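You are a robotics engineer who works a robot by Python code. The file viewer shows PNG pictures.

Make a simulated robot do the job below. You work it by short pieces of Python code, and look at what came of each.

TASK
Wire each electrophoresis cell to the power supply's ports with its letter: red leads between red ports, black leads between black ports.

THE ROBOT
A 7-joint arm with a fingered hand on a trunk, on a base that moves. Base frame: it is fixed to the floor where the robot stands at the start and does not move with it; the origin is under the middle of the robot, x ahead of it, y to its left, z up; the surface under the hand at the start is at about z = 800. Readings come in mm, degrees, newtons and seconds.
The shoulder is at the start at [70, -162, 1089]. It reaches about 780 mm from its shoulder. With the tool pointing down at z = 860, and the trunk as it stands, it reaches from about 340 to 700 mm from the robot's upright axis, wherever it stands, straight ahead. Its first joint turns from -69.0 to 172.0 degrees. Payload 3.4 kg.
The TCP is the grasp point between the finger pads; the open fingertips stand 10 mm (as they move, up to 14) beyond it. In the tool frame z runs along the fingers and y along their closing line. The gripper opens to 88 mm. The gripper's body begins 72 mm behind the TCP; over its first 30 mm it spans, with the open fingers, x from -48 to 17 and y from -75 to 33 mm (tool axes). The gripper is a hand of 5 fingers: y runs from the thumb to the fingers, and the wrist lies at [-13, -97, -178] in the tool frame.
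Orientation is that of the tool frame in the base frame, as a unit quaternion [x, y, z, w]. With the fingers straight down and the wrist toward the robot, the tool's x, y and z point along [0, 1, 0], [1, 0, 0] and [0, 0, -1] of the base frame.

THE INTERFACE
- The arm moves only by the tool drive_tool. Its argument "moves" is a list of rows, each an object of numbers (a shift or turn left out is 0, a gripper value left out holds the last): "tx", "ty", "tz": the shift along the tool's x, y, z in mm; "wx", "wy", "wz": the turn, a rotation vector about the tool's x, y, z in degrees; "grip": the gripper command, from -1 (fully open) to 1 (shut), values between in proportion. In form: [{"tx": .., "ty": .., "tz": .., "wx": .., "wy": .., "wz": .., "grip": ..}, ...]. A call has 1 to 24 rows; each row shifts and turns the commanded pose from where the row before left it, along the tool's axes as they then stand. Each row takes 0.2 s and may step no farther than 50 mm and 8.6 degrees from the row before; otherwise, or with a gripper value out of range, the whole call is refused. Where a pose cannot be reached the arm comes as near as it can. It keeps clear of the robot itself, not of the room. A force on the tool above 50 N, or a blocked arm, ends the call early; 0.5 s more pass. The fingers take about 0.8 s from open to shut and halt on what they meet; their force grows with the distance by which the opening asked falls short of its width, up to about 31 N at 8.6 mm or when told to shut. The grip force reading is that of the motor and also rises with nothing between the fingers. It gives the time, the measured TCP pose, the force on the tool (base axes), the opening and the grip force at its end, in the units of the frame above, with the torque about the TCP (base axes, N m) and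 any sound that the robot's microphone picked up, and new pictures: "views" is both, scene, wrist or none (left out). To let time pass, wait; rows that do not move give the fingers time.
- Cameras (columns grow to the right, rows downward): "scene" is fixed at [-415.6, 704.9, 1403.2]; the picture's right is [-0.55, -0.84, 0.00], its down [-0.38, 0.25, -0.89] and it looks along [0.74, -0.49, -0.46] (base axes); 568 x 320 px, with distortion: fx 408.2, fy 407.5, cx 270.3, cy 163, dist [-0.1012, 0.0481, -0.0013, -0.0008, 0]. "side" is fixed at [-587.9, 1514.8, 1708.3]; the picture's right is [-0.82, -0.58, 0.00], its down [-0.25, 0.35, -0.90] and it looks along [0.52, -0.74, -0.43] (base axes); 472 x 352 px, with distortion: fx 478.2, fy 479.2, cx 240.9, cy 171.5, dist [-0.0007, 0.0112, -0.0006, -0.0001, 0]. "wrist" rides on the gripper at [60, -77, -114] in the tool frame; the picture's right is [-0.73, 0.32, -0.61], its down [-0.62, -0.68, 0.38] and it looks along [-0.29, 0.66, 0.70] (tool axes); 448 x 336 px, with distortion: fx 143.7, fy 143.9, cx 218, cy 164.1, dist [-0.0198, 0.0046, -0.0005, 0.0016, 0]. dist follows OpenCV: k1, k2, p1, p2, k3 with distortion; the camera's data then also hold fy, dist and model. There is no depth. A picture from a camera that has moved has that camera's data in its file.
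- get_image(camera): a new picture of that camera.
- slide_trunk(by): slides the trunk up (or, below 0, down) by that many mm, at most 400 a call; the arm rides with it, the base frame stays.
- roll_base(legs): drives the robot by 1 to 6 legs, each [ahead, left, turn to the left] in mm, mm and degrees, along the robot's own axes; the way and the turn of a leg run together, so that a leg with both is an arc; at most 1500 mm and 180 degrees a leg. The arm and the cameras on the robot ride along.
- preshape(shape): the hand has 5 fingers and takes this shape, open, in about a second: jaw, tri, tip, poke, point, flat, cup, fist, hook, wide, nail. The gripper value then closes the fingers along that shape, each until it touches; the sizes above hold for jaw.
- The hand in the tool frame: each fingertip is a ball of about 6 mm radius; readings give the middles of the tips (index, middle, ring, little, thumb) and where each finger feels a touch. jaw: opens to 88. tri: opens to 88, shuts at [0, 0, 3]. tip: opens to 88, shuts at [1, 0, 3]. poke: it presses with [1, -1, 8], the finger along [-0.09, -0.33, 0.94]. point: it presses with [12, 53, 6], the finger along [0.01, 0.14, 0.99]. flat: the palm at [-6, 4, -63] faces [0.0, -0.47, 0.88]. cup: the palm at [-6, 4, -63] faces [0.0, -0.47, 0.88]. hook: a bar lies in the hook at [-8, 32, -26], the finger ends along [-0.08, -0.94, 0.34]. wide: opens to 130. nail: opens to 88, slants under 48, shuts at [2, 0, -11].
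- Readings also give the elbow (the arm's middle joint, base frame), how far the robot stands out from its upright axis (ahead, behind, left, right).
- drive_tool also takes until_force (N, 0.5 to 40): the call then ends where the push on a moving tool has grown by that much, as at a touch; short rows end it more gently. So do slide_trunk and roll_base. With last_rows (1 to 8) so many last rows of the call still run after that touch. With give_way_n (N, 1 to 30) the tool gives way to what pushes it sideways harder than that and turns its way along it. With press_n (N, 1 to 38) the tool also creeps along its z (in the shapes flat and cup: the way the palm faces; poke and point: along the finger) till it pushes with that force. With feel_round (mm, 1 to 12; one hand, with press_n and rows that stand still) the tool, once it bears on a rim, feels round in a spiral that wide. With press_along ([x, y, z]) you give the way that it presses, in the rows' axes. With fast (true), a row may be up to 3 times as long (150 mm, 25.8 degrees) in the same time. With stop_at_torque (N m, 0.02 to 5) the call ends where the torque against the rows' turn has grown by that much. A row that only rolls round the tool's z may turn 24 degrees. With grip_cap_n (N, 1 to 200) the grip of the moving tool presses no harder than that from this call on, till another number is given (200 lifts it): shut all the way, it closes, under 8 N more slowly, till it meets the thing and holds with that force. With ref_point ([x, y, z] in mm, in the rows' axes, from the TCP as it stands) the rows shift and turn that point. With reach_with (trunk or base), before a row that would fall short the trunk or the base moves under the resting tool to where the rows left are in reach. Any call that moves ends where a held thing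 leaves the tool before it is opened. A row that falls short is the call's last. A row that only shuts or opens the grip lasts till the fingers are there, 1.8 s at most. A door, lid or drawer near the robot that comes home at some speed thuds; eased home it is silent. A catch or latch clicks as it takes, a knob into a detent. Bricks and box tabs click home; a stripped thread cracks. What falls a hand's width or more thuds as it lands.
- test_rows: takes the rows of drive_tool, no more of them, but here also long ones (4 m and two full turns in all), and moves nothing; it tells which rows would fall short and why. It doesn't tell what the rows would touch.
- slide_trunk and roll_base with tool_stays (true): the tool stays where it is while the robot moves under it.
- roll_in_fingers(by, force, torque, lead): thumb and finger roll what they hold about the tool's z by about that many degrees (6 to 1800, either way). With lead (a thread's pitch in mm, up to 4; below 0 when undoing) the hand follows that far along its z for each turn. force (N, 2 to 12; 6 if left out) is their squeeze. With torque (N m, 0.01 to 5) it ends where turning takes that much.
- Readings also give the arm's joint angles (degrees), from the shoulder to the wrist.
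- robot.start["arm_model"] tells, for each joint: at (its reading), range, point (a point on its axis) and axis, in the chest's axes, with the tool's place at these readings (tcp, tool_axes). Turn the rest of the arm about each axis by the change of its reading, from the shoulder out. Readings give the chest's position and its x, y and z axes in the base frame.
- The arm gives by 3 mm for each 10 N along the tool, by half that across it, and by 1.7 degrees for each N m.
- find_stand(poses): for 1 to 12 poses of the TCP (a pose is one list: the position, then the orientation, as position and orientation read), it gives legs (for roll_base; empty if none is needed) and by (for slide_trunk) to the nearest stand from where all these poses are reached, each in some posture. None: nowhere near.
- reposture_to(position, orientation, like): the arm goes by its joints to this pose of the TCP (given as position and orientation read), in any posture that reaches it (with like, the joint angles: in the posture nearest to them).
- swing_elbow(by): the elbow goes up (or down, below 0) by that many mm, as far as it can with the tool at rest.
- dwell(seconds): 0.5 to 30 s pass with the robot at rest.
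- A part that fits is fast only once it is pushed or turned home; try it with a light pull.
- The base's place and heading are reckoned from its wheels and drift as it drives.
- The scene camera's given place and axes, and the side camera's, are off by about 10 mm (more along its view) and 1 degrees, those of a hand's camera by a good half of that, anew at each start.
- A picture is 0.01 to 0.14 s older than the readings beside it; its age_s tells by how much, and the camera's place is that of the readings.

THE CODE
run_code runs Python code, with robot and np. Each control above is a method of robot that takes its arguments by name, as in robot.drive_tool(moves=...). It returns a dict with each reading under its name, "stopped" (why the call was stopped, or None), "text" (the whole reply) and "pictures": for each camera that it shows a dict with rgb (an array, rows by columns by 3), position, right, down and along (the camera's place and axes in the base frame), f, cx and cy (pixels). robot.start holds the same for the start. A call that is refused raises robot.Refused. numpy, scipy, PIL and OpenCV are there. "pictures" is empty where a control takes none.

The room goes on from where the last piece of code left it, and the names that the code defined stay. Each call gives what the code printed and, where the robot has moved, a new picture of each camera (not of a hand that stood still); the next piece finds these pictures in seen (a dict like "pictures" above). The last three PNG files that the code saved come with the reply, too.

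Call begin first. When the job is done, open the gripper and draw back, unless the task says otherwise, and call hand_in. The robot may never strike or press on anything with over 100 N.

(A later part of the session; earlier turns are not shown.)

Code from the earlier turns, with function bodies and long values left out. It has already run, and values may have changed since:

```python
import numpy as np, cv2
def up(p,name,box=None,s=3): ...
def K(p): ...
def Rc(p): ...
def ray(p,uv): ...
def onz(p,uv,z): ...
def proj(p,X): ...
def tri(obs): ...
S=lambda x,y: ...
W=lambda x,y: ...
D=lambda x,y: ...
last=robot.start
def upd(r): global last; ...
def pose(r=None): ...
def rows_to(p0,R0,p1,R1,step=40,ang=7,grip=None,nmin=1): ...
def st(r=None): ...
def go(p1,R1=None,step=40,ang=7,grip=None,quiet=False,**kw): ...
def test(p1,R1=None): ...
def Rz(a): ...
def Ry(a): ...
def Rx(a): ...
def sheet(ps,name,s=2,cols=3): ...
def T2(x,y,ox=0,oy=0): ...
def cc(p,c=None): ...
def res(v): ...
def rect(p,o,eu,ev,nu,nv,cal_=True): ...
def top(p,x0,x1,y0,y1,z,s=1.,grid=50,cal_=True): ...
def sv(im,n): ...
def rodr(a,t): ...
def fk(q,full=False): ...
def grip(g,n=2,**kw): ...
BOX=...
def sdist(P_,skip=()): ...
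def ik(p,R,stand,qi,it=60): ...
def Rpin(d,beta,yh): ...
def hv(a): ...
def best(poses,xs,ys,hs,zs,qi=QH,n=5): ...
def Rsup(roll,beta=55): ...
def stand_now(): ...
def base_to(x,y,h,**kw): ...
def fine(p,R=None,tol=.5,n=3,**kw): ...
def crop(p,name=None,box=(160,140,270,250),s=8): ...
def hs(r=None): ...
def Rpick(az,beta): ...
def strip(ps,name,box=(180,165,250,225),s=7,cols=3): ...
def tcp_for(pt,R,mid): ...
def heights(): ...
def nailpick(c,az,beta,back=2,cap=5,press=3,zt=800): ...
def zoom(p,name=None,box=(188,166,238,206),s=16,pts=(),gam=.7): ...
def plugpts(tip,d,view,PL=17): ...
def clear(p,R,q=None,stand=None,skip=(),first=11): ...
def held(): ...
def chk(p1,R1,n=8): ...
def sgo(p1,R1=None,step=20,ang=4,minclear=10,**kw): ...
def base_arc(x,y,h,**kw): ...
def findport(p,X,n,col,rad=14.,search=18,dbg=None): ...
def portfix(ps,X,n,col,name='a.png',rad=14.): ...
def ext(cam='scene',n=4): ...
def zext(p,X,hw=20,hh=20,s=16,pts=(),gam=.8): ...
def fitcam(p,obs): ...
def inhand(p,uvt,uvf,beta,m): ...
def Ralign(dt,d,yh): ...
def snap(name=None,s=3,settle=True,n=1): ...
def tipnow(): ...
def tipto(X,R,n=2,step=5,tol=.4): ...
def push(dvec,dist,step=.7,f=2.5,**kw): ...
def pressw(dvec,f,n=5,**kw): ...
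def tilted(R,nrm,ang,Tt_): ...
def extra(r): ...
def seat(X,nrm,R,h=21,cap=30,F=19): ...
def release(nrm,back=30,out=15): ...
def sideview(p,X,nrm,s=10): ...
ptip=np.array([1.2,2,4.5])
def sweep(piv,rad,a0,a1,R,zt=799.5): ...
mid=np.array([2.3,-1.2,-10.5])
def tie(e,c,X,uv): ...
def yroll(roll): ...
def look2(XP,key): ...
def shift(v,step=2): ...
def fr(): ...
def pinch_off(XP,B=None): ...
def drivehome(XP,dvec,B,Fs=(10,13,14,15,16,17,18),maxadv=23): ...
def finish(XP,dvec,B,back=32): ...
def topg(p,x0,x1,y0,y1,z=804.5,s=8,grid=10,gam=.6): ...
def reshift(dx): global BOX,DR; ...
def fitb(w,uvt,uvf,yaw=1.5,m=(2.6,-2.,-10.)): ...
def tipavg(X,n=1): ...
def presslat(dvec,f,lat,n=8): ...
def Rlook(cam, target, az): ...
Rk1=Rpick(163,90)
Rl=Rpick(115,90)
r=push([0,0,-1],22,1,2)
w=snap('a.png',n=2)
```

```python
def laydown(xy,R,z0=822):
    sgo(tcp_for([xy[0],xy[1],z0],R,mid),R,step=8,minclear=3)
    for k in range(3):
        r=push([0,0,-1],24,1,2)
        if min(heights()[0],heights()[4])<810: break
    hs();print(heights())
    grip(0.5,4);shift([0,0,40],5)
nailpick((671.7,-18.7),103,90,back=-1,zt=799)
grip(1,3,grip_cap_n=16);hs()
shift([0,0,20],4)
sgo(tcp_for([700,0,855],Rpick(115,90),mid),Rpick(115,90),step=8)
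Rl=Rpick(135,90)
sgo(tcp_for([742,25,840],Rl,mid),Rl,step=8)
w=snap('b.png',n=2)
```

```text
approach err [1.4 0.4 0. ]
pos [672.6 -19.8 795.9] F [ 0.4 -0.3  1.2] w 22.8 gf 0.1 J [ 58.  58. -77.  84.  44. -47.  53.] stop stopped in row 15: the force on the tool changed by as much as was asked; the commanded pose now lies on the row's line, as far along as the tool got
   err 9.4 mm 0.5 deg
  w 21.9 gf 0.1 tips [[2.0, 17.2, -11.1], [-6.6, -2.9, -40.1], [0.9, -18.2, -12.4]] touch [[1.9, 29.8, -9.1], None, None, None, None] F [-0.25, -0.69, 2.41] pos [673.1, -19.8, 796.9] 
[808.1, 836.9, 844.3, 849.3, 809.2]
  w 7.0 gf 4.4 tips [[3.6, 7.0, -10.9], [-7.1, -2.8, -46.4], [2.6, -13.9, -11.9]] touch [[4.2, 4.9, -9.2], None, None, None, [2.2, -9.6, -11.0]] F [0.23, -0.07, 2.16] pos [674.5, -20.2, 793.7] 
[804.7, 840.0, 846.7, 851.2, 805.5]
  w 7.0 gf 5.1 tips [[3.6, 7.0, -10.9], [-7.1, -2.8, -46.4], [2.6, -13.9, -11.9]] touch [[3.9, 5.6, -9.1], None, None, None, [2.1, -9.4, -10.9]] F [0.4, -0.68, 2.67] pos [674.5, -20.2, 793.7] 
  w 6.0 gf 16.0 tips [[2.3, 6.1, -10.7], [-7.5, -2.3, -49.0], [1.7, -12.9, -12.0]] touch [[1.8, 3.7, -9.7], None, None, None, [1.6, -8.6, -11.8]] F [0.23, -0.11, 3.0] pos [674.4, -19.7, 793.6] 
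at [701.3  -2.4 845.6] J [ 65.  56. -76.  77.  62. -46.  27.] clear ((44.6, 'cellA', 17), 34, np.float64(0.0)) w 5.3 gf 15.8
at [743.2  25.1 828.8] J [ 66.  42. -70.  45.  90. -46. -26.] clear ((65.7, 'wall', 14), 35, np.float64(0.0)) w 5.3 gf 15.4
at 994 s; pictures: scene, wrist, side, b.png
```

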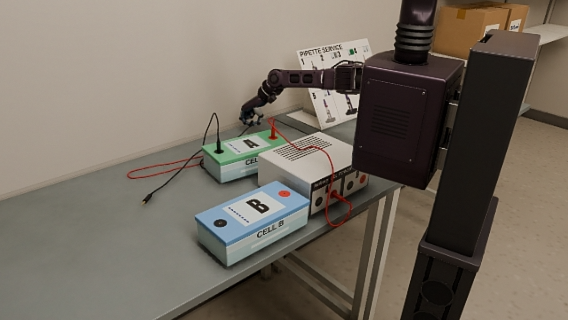

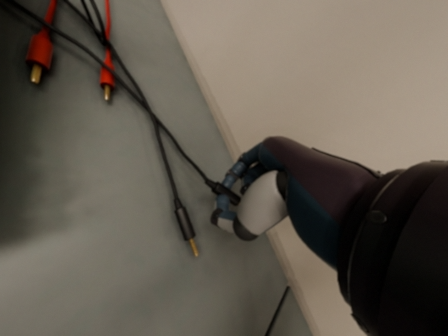

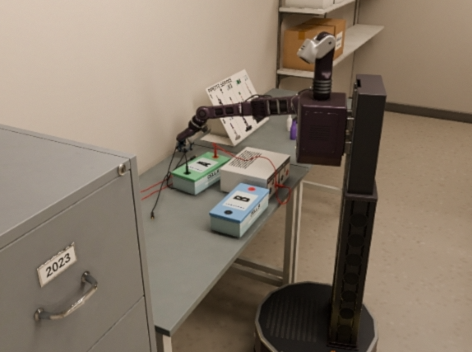

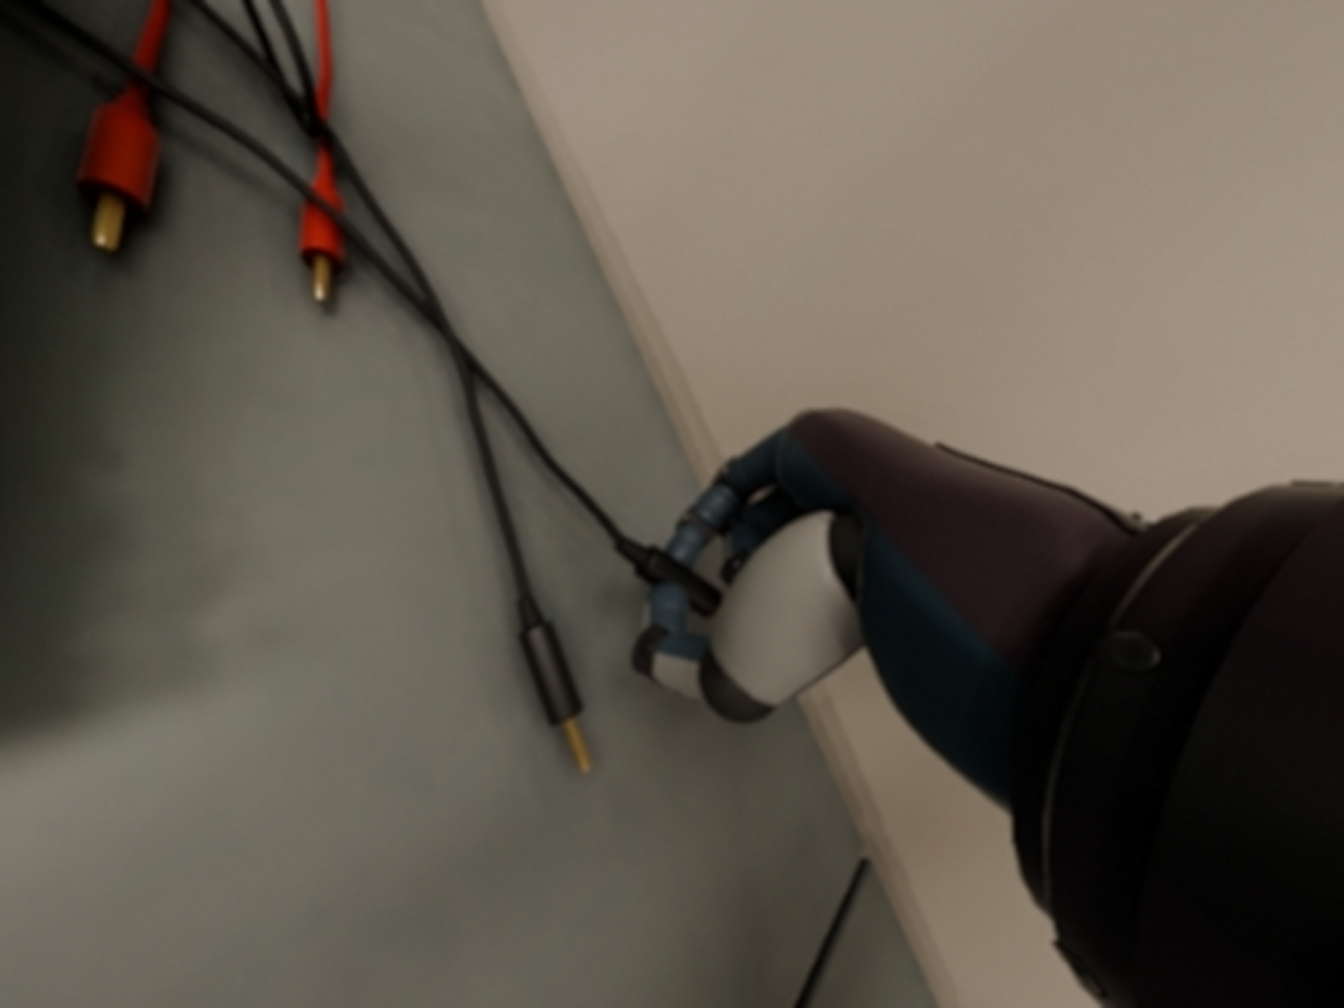

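```python
laydown((746,12),Rl)
sgo([712,-15,850],Rpick(105,90),step=12)
w=snap('a.png',n=2);sv(topg(w,660,780,-50,130,s=7),'b.png')
```

```text
at [748.9   9.9 810.6] J [ 65.  39. -67.  38.  93. -46. -35.] clear ((63.6, 'wall', 14), 32, np.float64(0.0)) w 5.3 gf 15.5
  w 5.2 gf 16.2 tips [[2.3, 6.1, -10.7], [-7.5, -2.3, -49.0], [1.7, -12.9, -12.0]] touch [[2.7, 3.2, -11.9], None, None, None, [1.2, -9.6, -11.4]] F [0.1, -0.4, 1.4] pos [749.7, 8.8, 805.6] 
[816.3, 854.6, 859.9, 864.1, 817.6]
at [710.9 -14.8 850.7] J [ 66.  56. -76.  76.  57. -50.  38.] clear ((70.2, 'wall', 14), 33, np.float64(0.0)) w 22.8 gf 0.0
at 1010 s; pictures: scene, wrist, side, a.png, b.png
```

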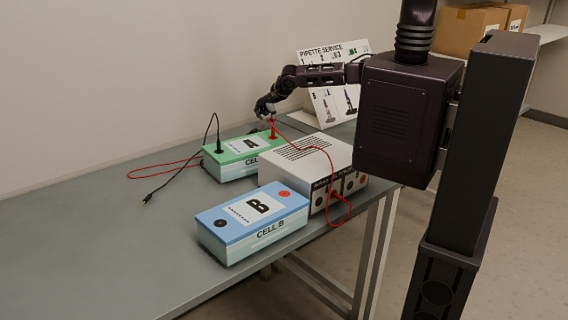

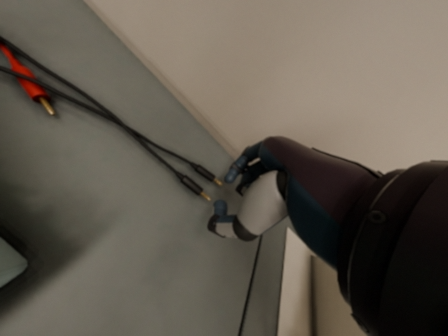

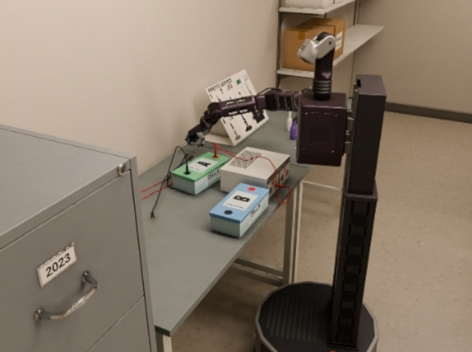

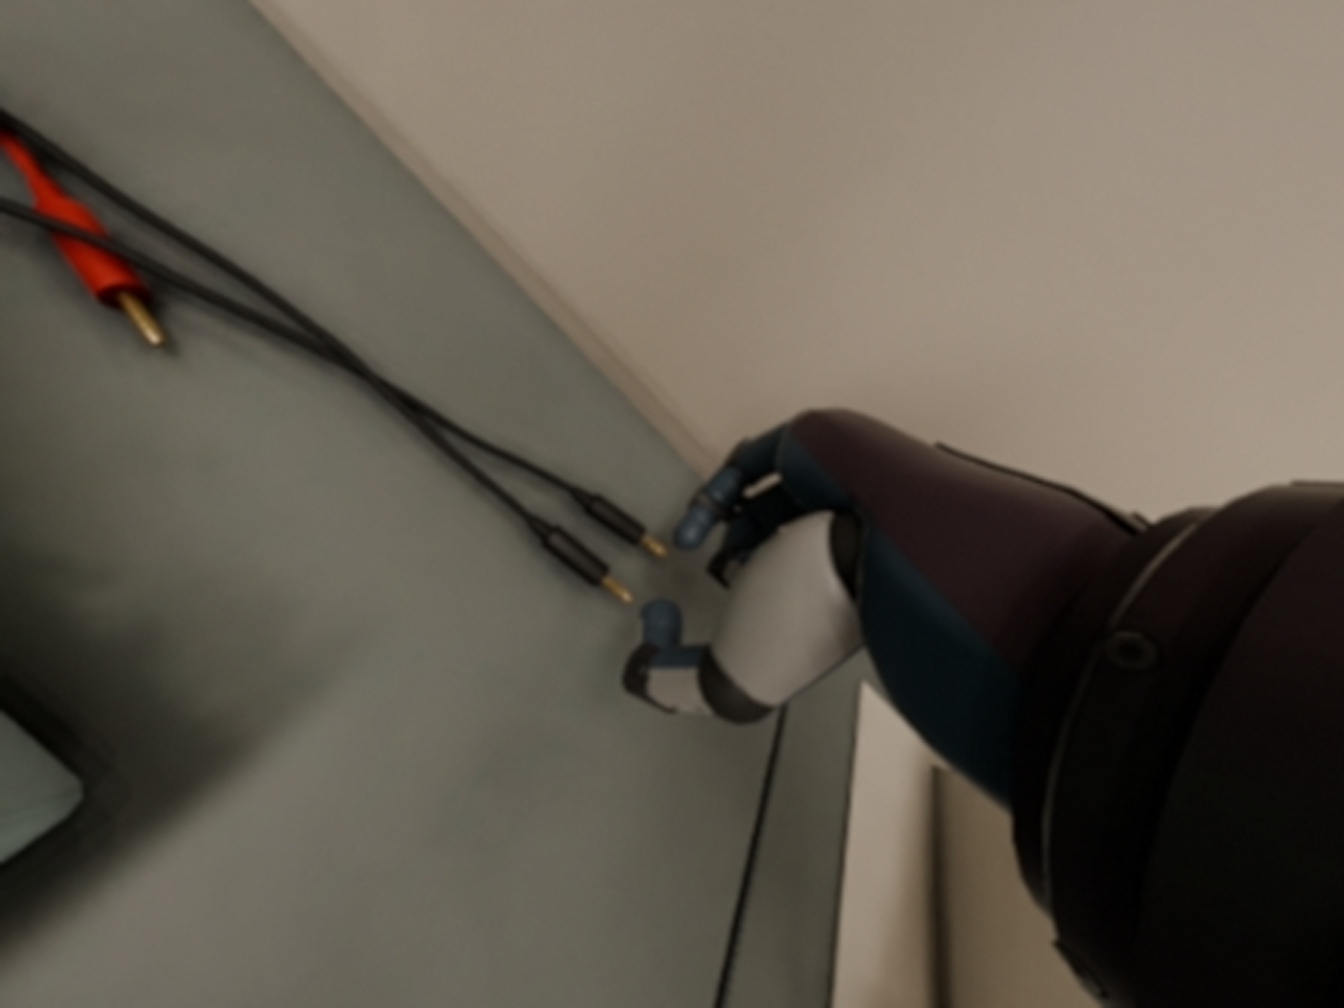

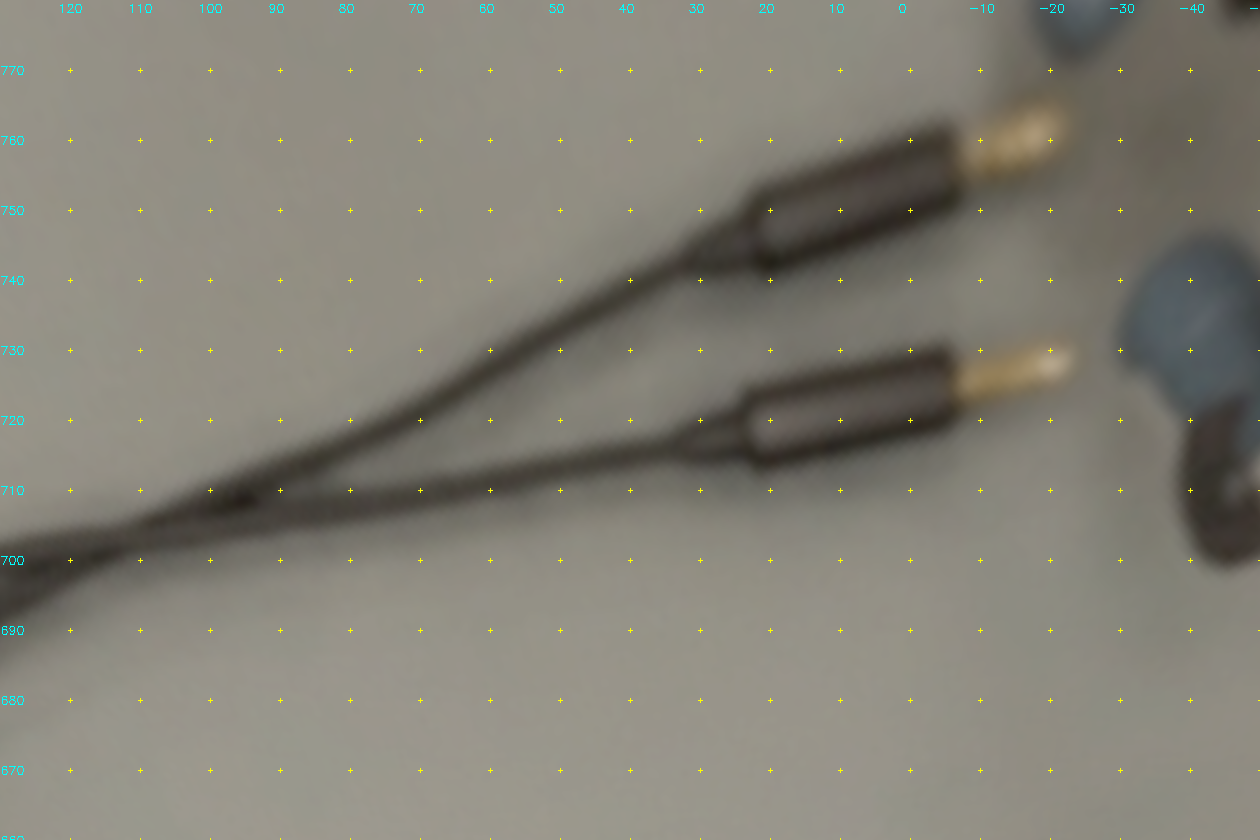

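```python
grip(0.58,3);print(last['width'])
nailpick((721.8,8.0),101,90,back=-1,zt=799)
grip(1,3,grip_cap_n=16);hs()
shift([0,0,20],4)
sgo(tcp_for([725,40,880],Rpick(110,90),mid),Rpick(110,90),step=8)
sgo(tcp_for([740,110,930],Rpick(120,90),mid),Rpick(120,90),step=10)
w=snap('a.png',n=2)
```

```text
17.4
approach err [ 1.4 -1.   1.8]
pos [724.1   5.6 804.4] F [-0.6 -0.7  1.5] w 19.4 gf 0.1 J [ 63.  48. -76.  67.  50. -47.  44.] stop stopped in row 7: the force on the tool changed by as much as was asked; the commanded pose now lies on the row's line, as far along as the tool got
   err 18.0 mm 0.2 deg
  w 18.6 gf 0.1 tips [[1.6, 14.6, -10.2], [-7.1, -3.2, -40.0], [1.7, -16.0, -11.9]] touch [[1.3, 23.5, -8.3], None, None, None, None] F [0.07, -0.1, 2.06] pos [724.6, 5.6, 804.1] 
[814.3, 844.1, 850.3, 856.1, 816.0]
  w 0.1 gf 5.1 tips [[4.7, 2.3, -12.0], [-7.2, -2.9, -47.5], [2.5, -6.9, -13.2]] touch None F [-0.08, -0.18, 3.79] pos [722.9, 6.4, 805.8] 
[817.8, 853.3, 859.6, 864.0, 819.0]
  w 0.1 gf 5.0 tips [[4.7, 2.3, -12.0], [-7.2, -2.9, -47.5], [2.5, -6.9, -13.2]] touch None F [0.04, -0.24, 4.03] pos [723.1, 6.4, 805.8] 
  w 0.1 gf 16.8 tips [[4.2, 1.2, -11.3], [-6.7, -2.2, -49.1], [2.5, -6.9, -13.2]] touch None F [0.05, 0.13, 4.06] pos [723.0, 6.5, 805.8] 
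at [727.3  38.  869.4] J [ 69.  48. -74.  70.  58. -52.  32.] clear ((48.4, 'cellA', 17), 31, np.float64(0.0)) w 0.1 gf 16.0
at [741.8 109.2 918. ] J [ 76.  37. -72.  58.  66. -57.  16.] clear ((61.5, 'wall', 14), 27, np.float64(0.0)) w 0.1 gf 15.9
at 1025 s; pictures: scene, wrist, side, a.png
```

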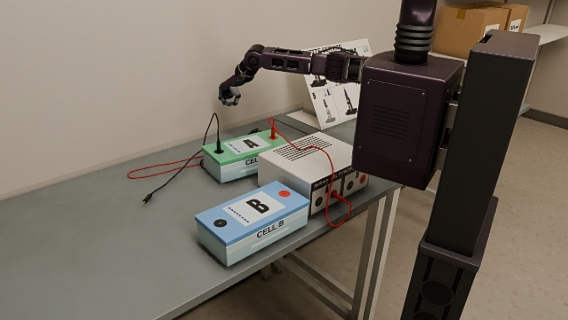

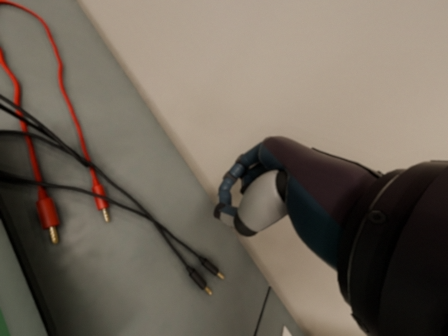

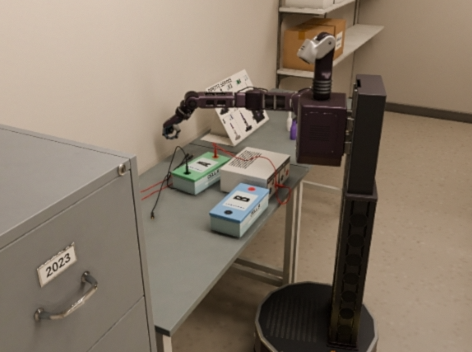

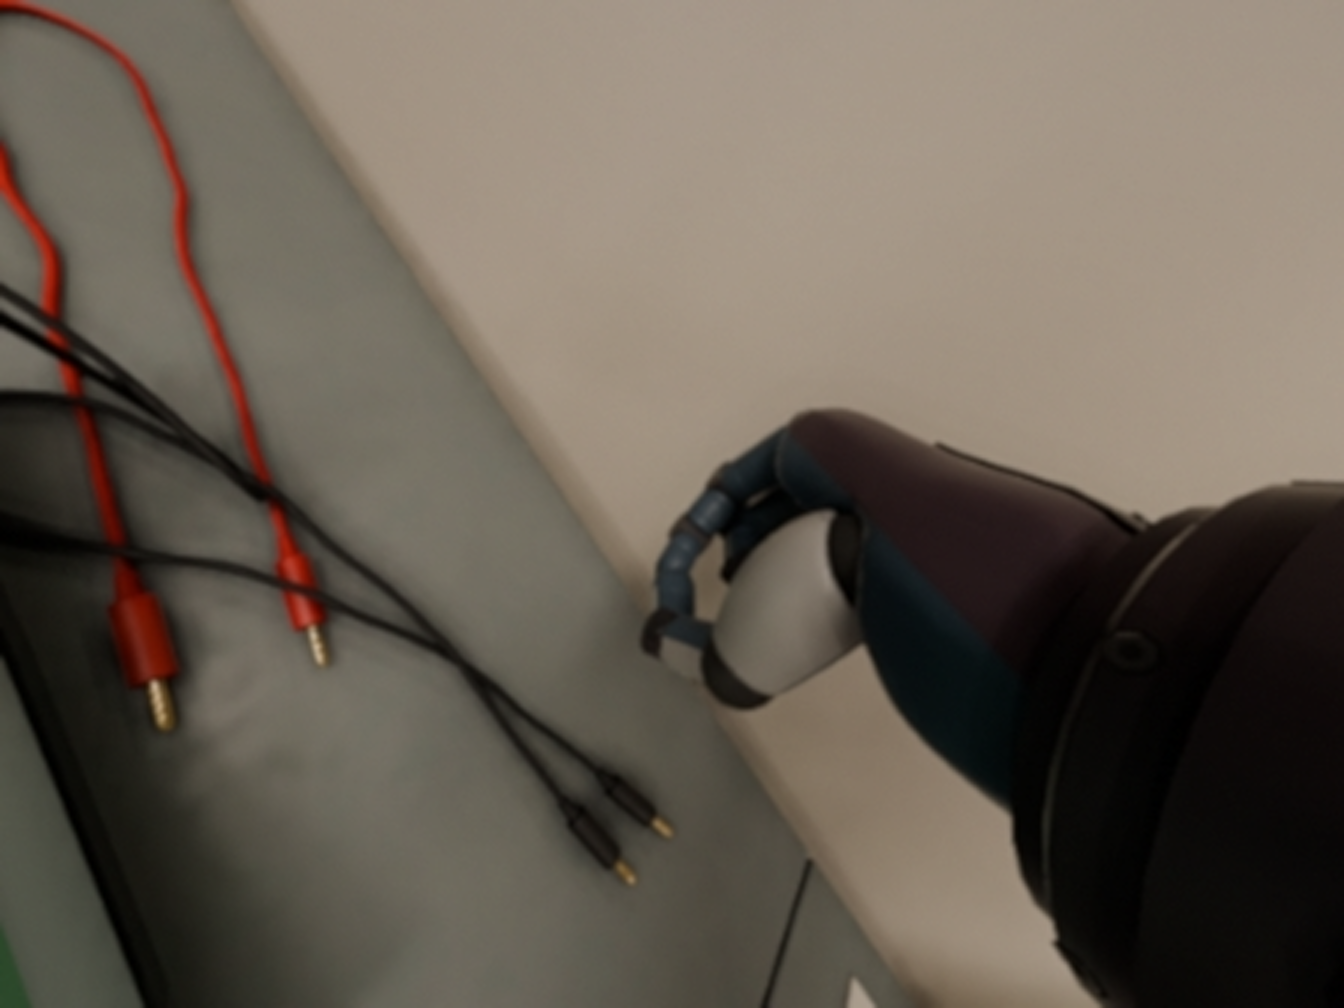

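```python
print(ptip)
sgo([725,0,900],Rpick(115,90),step=15)
grip(-1,3);upd(robot.preshape(shape='poke'));hs()
Rk=Rpick(115,90)
sgo([728,-15,850],Rk,step=12)
w=snap('a.png',n=2);sv(topg(w,660,780,-50,130,s=7),'b.png')
```

```text
[1.2 2.  4.5]
at [724.4  -0.5 900.9] J [ 71.  55. -72.  73.  67. -53.  20.] clear ((65.7, 'wall', 14), 25, np.float64(0.0)) w 0.1 gf 16.2
  w 0.1 gf 0.1 tips [[0.8, 5.7, 3.9], [-8.3, -3.1, -38.1], [10.3, 1.0, -31.9]] touch None F [0.7, -0.5, -0.6] pos [724.4, -0.3, 900.8] 
at [727.4 -16.1 849.8] J [ 65.  54. -72.  68.  67. -46.  17.] clear ((81.7, 'card', 21), 29, np.float64(0.0)) w 0.1 gf 0.2
at 1037 s; pictures: scene, wrist, side, a.png, b.png
```

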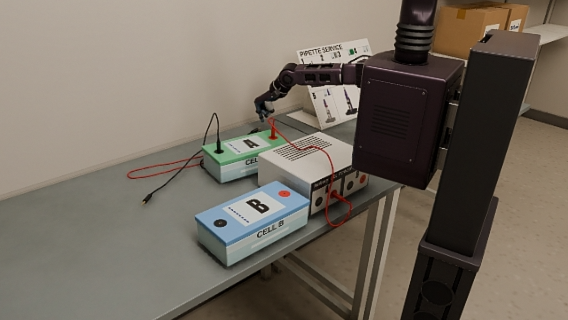

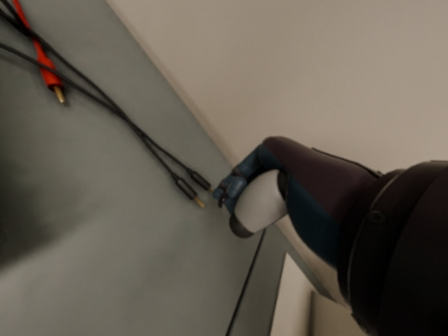

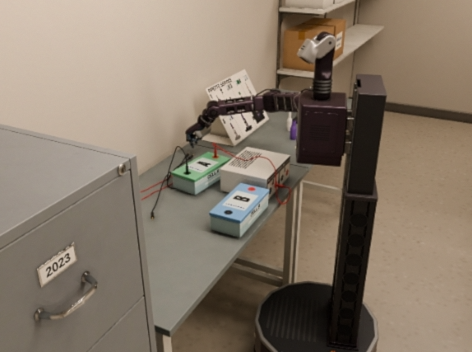

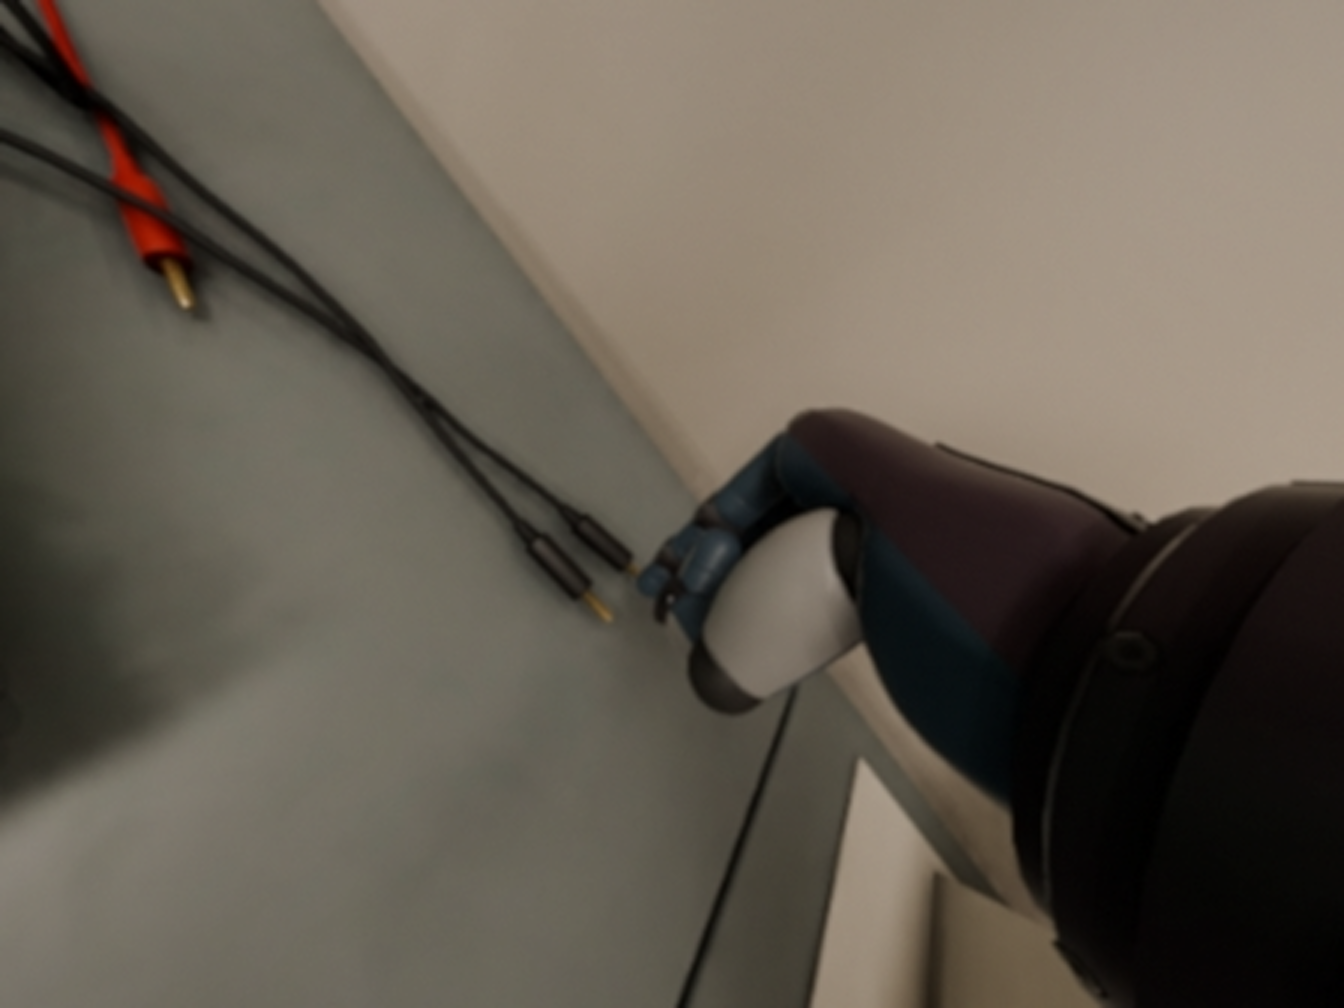

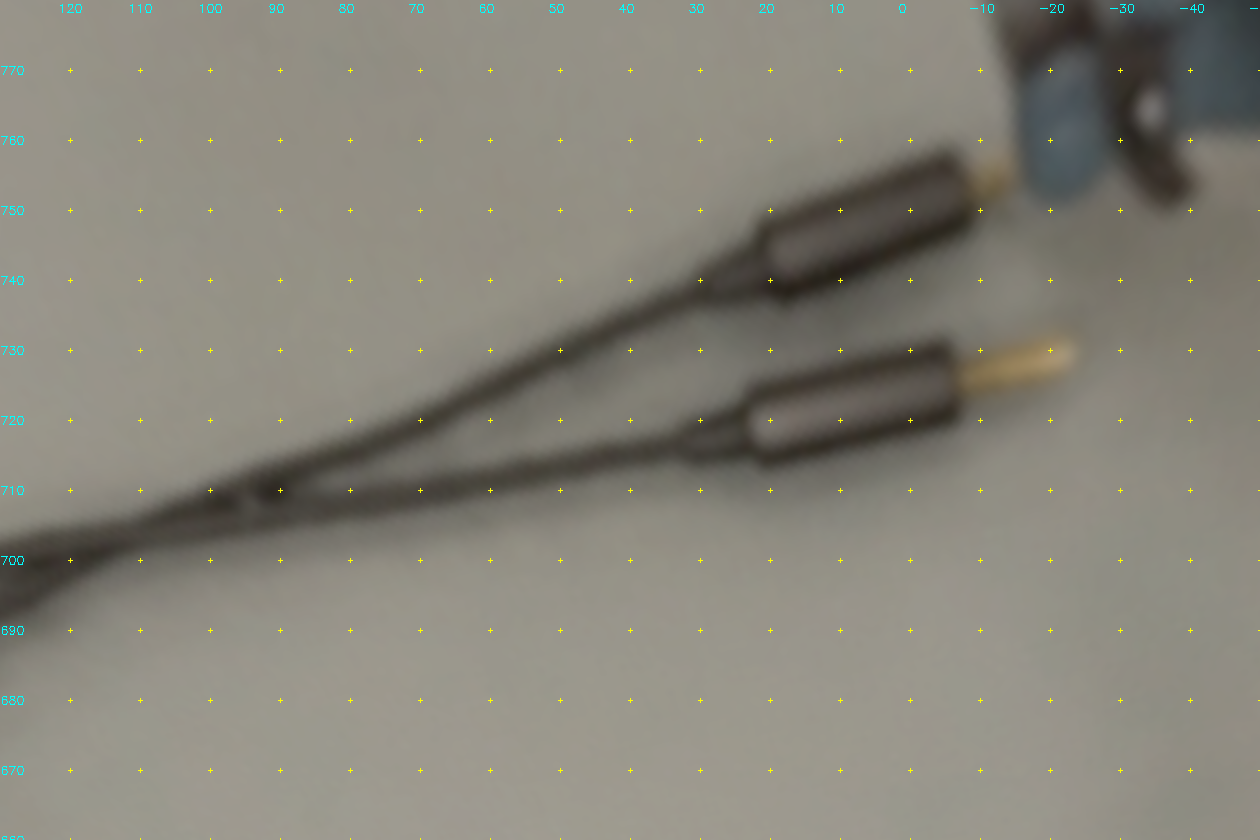

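```python
def fpush(a,b,R,zt=799.5,step=3):
    pt=np.array(last['fingertips'][0])
    def P_(xy,z): return np.array([xy[0],xy[1],z])-R@pt
    go(P_(a,zt+30),R,step=12,quiet=True);go(P_(a,zt+20),R,step=4,quiet=True)
    e=P_(a,zt+20)-pose()[0];shift([e[0],e[1],0]);print('err',e)
    r=push([0,0,-1],18,1,2);z=(pose()[0]+R@pt)[2];print('touch',(pose()[0]+R@pt).round(1),r['stopped'])
    shift([0,0,1.2]);d=np.array([b[0]-a[0],b[1]-a[1],0.]);L=np.linalg.norm(d)
    r=push(d/L,L,step,5);print(r['stopped'],(pose()[0]+R@pt).round(1))
    shift(-d/L*3);shift([0,0,40],8)
fpush((735.3,7),(690,8),Rk)
upd(robot.preshape(shape='nail'));grip(0.5,4);hs()
sgo([695,-15,850],Rpick(100,90),step=12)
w=snap('a.png',n=2);sv(topg(w,650,770,-50,130,s=7),'b.png')
```

```text
err [-0.3  1.7 -0.5]
touch [734.4   8.7 805.8] stopped in row 17: the force on the tool changed by as much as was asked; the commanded pose now lies on the row's line, as far along as the tool got
None [686.3   8.6 807.9]
  w 23.0 gf 0.0 tips [[1.7, 17.0, -10.9], [-7.8, -3.4, -39.1], [2.0, -17.8, -11.2]] touch None F [0.13, -0.16, 0.07] pos [689.8, 5.3, 849.2] 
at [695.2 -15.  851.3] J [ 60.  57. -69.  84.  48. -57.  48.] clear ((75.6, 'cellA', 17), 27, np.float64(0.0)) w 23.0 gf 0.2
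at 1054 s; pictures: scene, wrist, side, a.png, b.png
```

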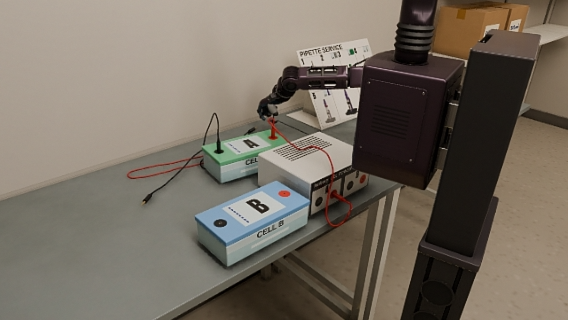

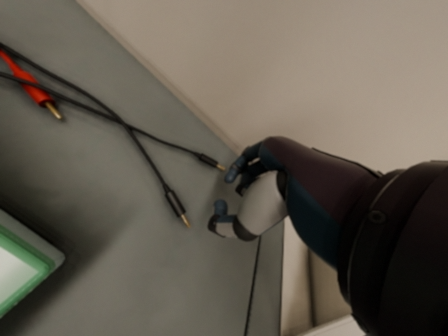

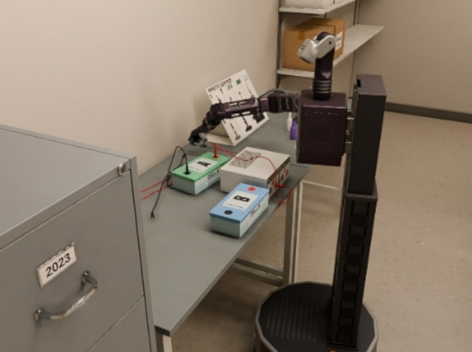

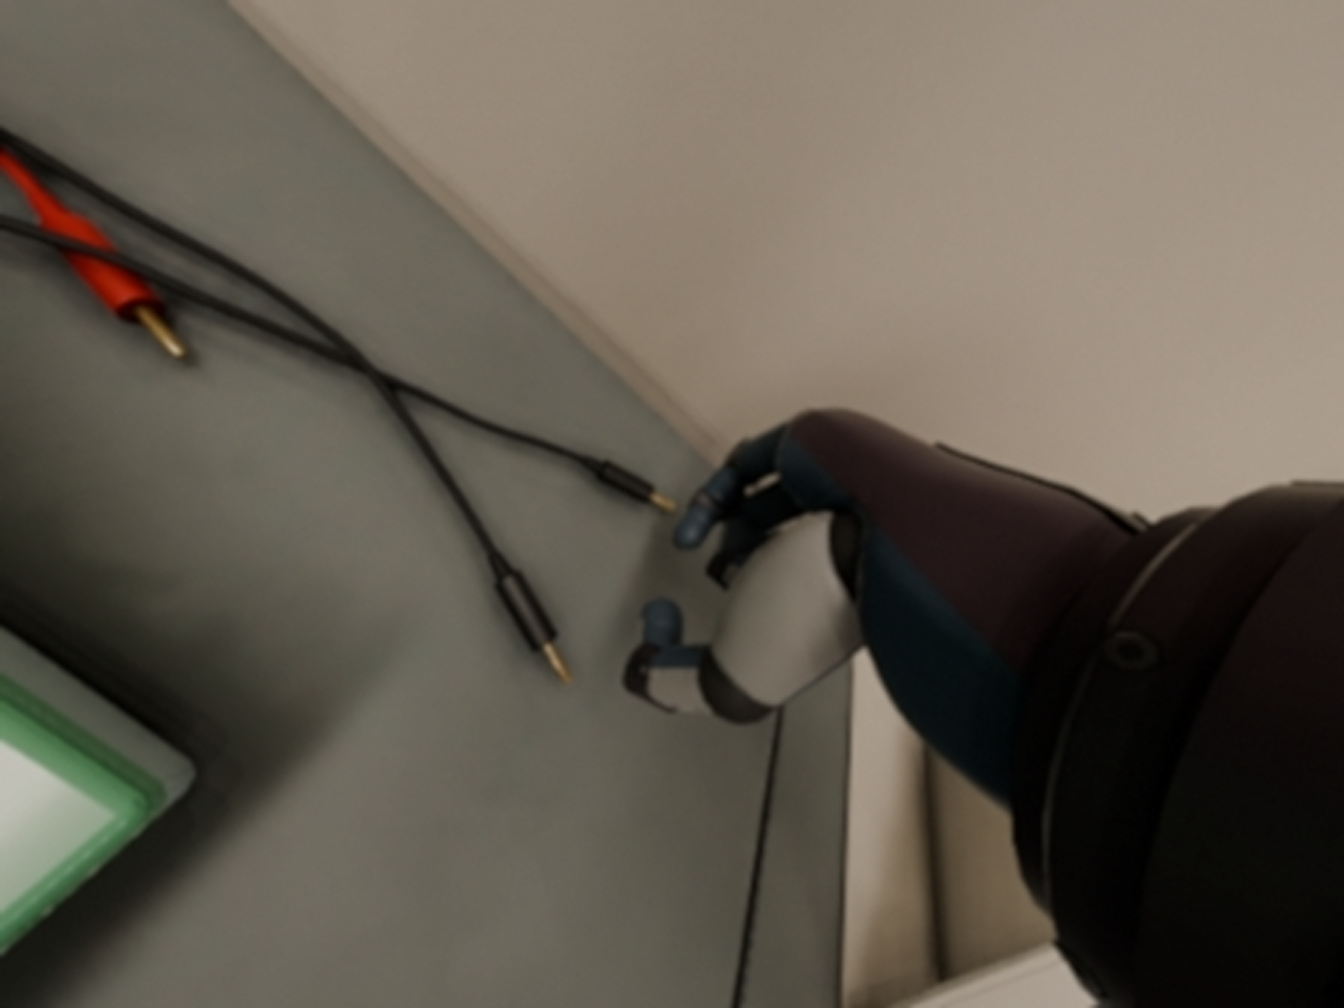

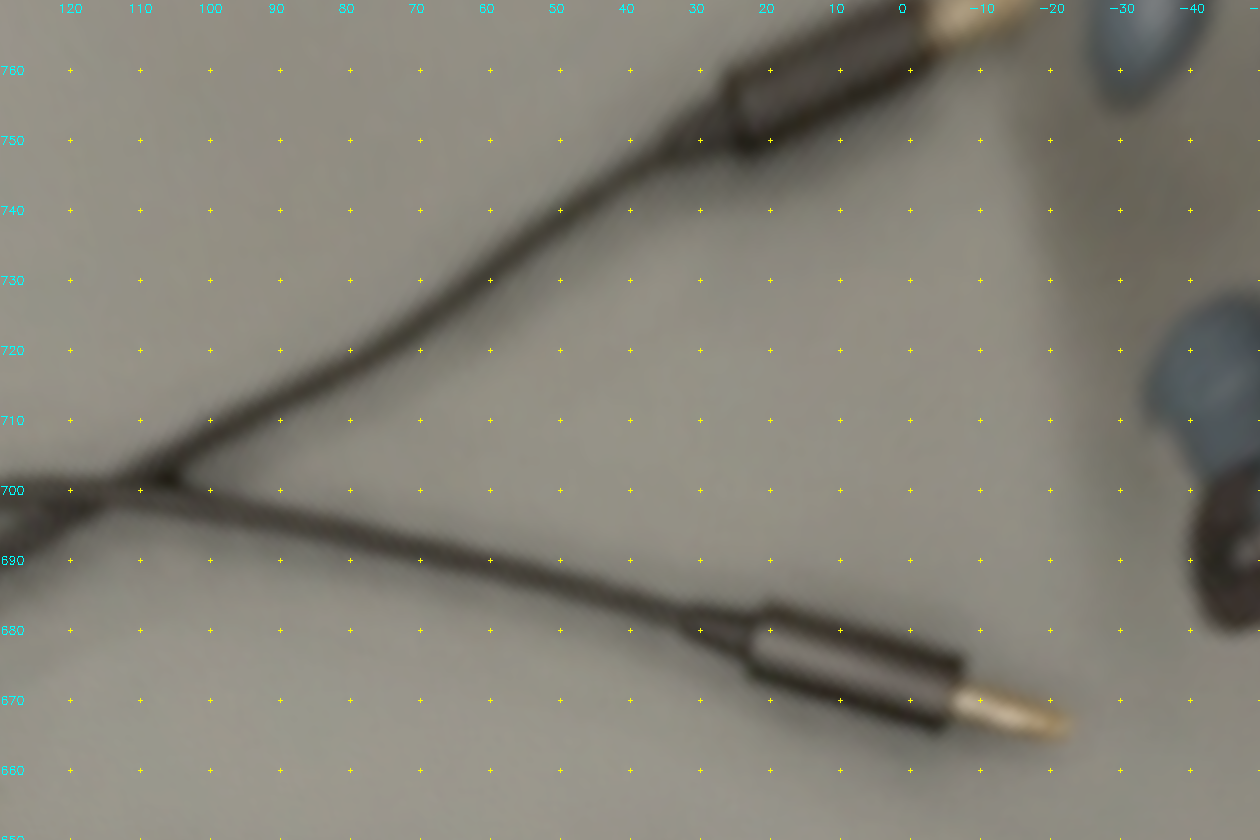

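```python
print(BOX['cellA'])
R_=Rpick(76,90)
c=chk(tcp_for([674.5,7.7,804],R_,mid),R_);print(c,test(tcp_for([674.5,7.7,798],R_,mid),R_)[:60])
assert c[0][0]>4 and c[2]<2
nailpick((674.5,7.7),76,90,back=-1,zt=799)
assert held()
grip(1,3,grip_cap_n=16);hs()
shift([0,0,20],4)
sgo(tcp_for([710,40,880],Rpick(100,90),mid),Rpick(100,90),step=8)
sgo(tcp_for([740,110,930],Rpick(115,90),mid),Rpick(115,90),step=10)
w=snap('a.png',n=2)
```

```text
((np.float64(523.6), np.float64(159.8)), (60, 120), 6.1, 800, 877)
((20.8, 'cellA', 17), 14, np.float64(0.0)) every row is in reach
fingertips at the last pose, as now be
approach err [-0.3 -0.4 -0.9]
pos [674.3   6.3 796.3] F [ 0.1 -1.1  0.9] w 21.4 gf 0.1 J [ 55.  48. -70.  83.  31. -71.  80.] stop stopped in row 14: the force on the tool changed by as much as was asked; the commanded pose now lies on the row's line, as far along as the tool got
   err 9.9 mm 0.1 deg
  w 21.6 gf 0.1 tips [[1.7, 17.0, -11.3], [-7.8, -3.4, -39.1], [1.7, -17.6, -12.6]] touch [[5.6, 14.1, -3.9], None, None, None, None] F [0.06, 0.71, 2.79] pos [674.1, 5.8, 795.9] 
[807.3, 835.0, 843.2, 847.0, 808.4]
  w 7.3 gf 5.0 tips [[3.4, 6.7, -11.0], [-7.1, -3.8, -46.2], [1.5, -14.0, -12.1]] touch [[3.1, 5.1, -9.2], None, None, None, [2.5, -9.3, -11.5]] F [0.46, -0.3, 2.62] pos [674.3, 5.4, 794.4] 
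[805.4, 840.6, 845.3, 850.1, 806.4]
  w 7.3 gf 5.4 tips [[3.4, 6.7, -11.0], [-6.6, -2.8, -48.3], [1.5, -14.0, -12.1]] touch [[4.4, 5.0, -8.9], None, None, None, [2.7, -9.4, -11.2]] F [0.04, -0.19, 3.97] pos [674.3, 5.5, 794.3] 
  w 5.6 gf 16.3 tips [[3.8, 5.3, -10.8], [-6.9, -2.5, -48.8], [1.7, -12.9, -12.0]] touch [[3.8, 2.5, -10.3], None, None, None, [1.4, -8.8, -12.6]] F [0.74, -0.42, 4.12] pos [674.0, 4.9, 794.0] 
at [713.1  37.4 870.1] J [ 65.  48. -68.  77.  47. -62.  47.] clear ((44.6, 'cellA', 15), 11, np.float64(0.0)) w 4.4 gf 16.5
at [741.2 107.8 919.3] J [ 73.  37. -66.  62.  57. -60.  24.] clear ((63.3, 'wall', 14), 21, np.float64(0.0)) w 4.4 gf 16.0
at 1072 s; pictures: scene, wrist, side, a.png
```

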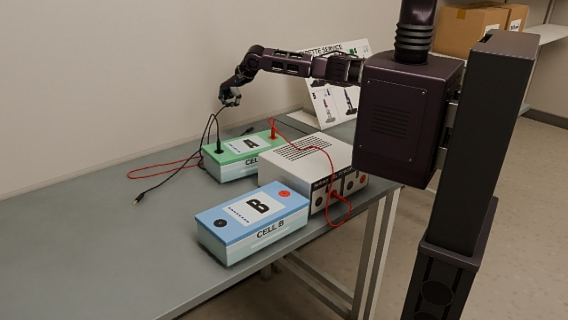

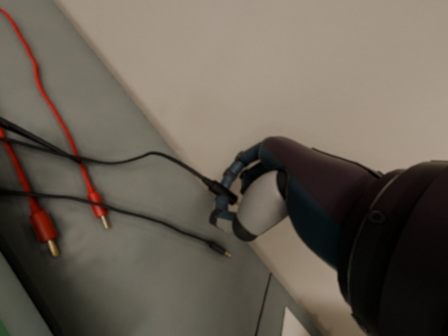

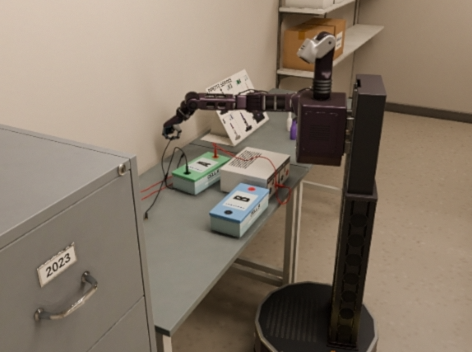

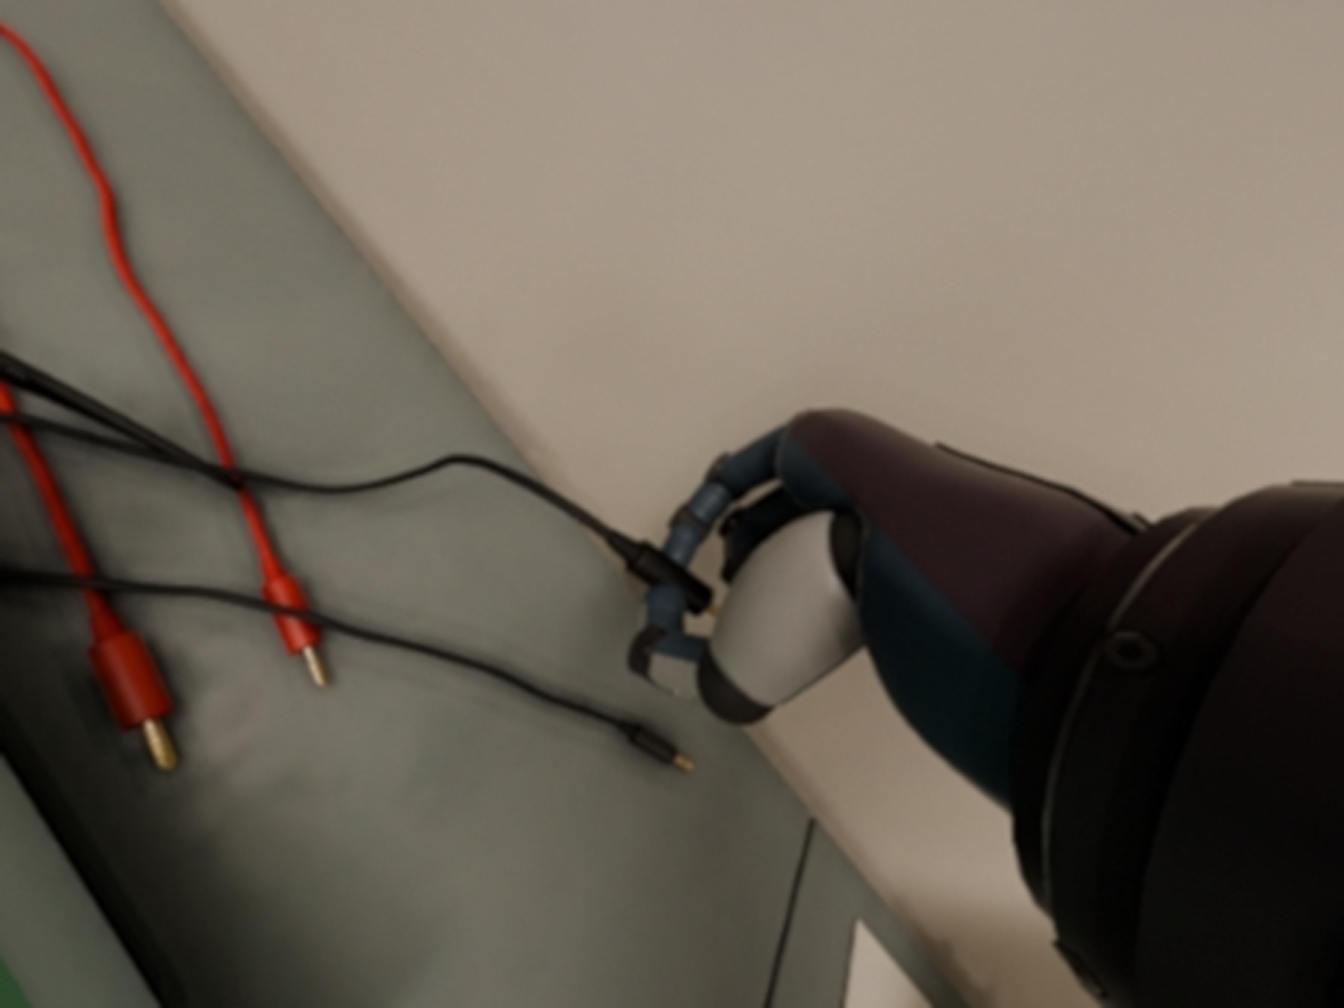

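```python
upd(robot.slide_trunk(by=25));hs()
b=last['robot x, y, heading']
base_arc(b[0]-25,b[1]+170,20,until_force=5);hs()
w=snap('a.png',n=1);e=ext();zoom(e,'b.png',box=(110,70,290,220),s=6)
```

```text
w 4.4 gf 15.5 tips [[3.8, 5.3, -10.8], [-6.9, -2.5, -48.8], [3.3, -13.0, -11.9]] touch [[4.7, 1.6, -11.0], None, None, None, [2.8, -9.4, -12.0]] F [-0.2, 0.2, 0.8] pos [740.2, 108.3, 942.4] 
base [-1.4, 227.7, 19.8] None tcp [718.1, 226.5, 943.9] w 4.9
  w 4.9 gf 16.4 tips [[2.7, 4.9, -11.1], [-6.9, -2.5, -48.8], [3.3, -13.0, -11.9]] touch [[3.7, 2.7, -10.7], None, None, None, [2.8, -10.5, -11.2]] F [0.0, -0.3, -0.9] pos [718.1, 226.5, 943.9]
at 1077 s; pictures: scene, wrist, side, a.png, b.png
```

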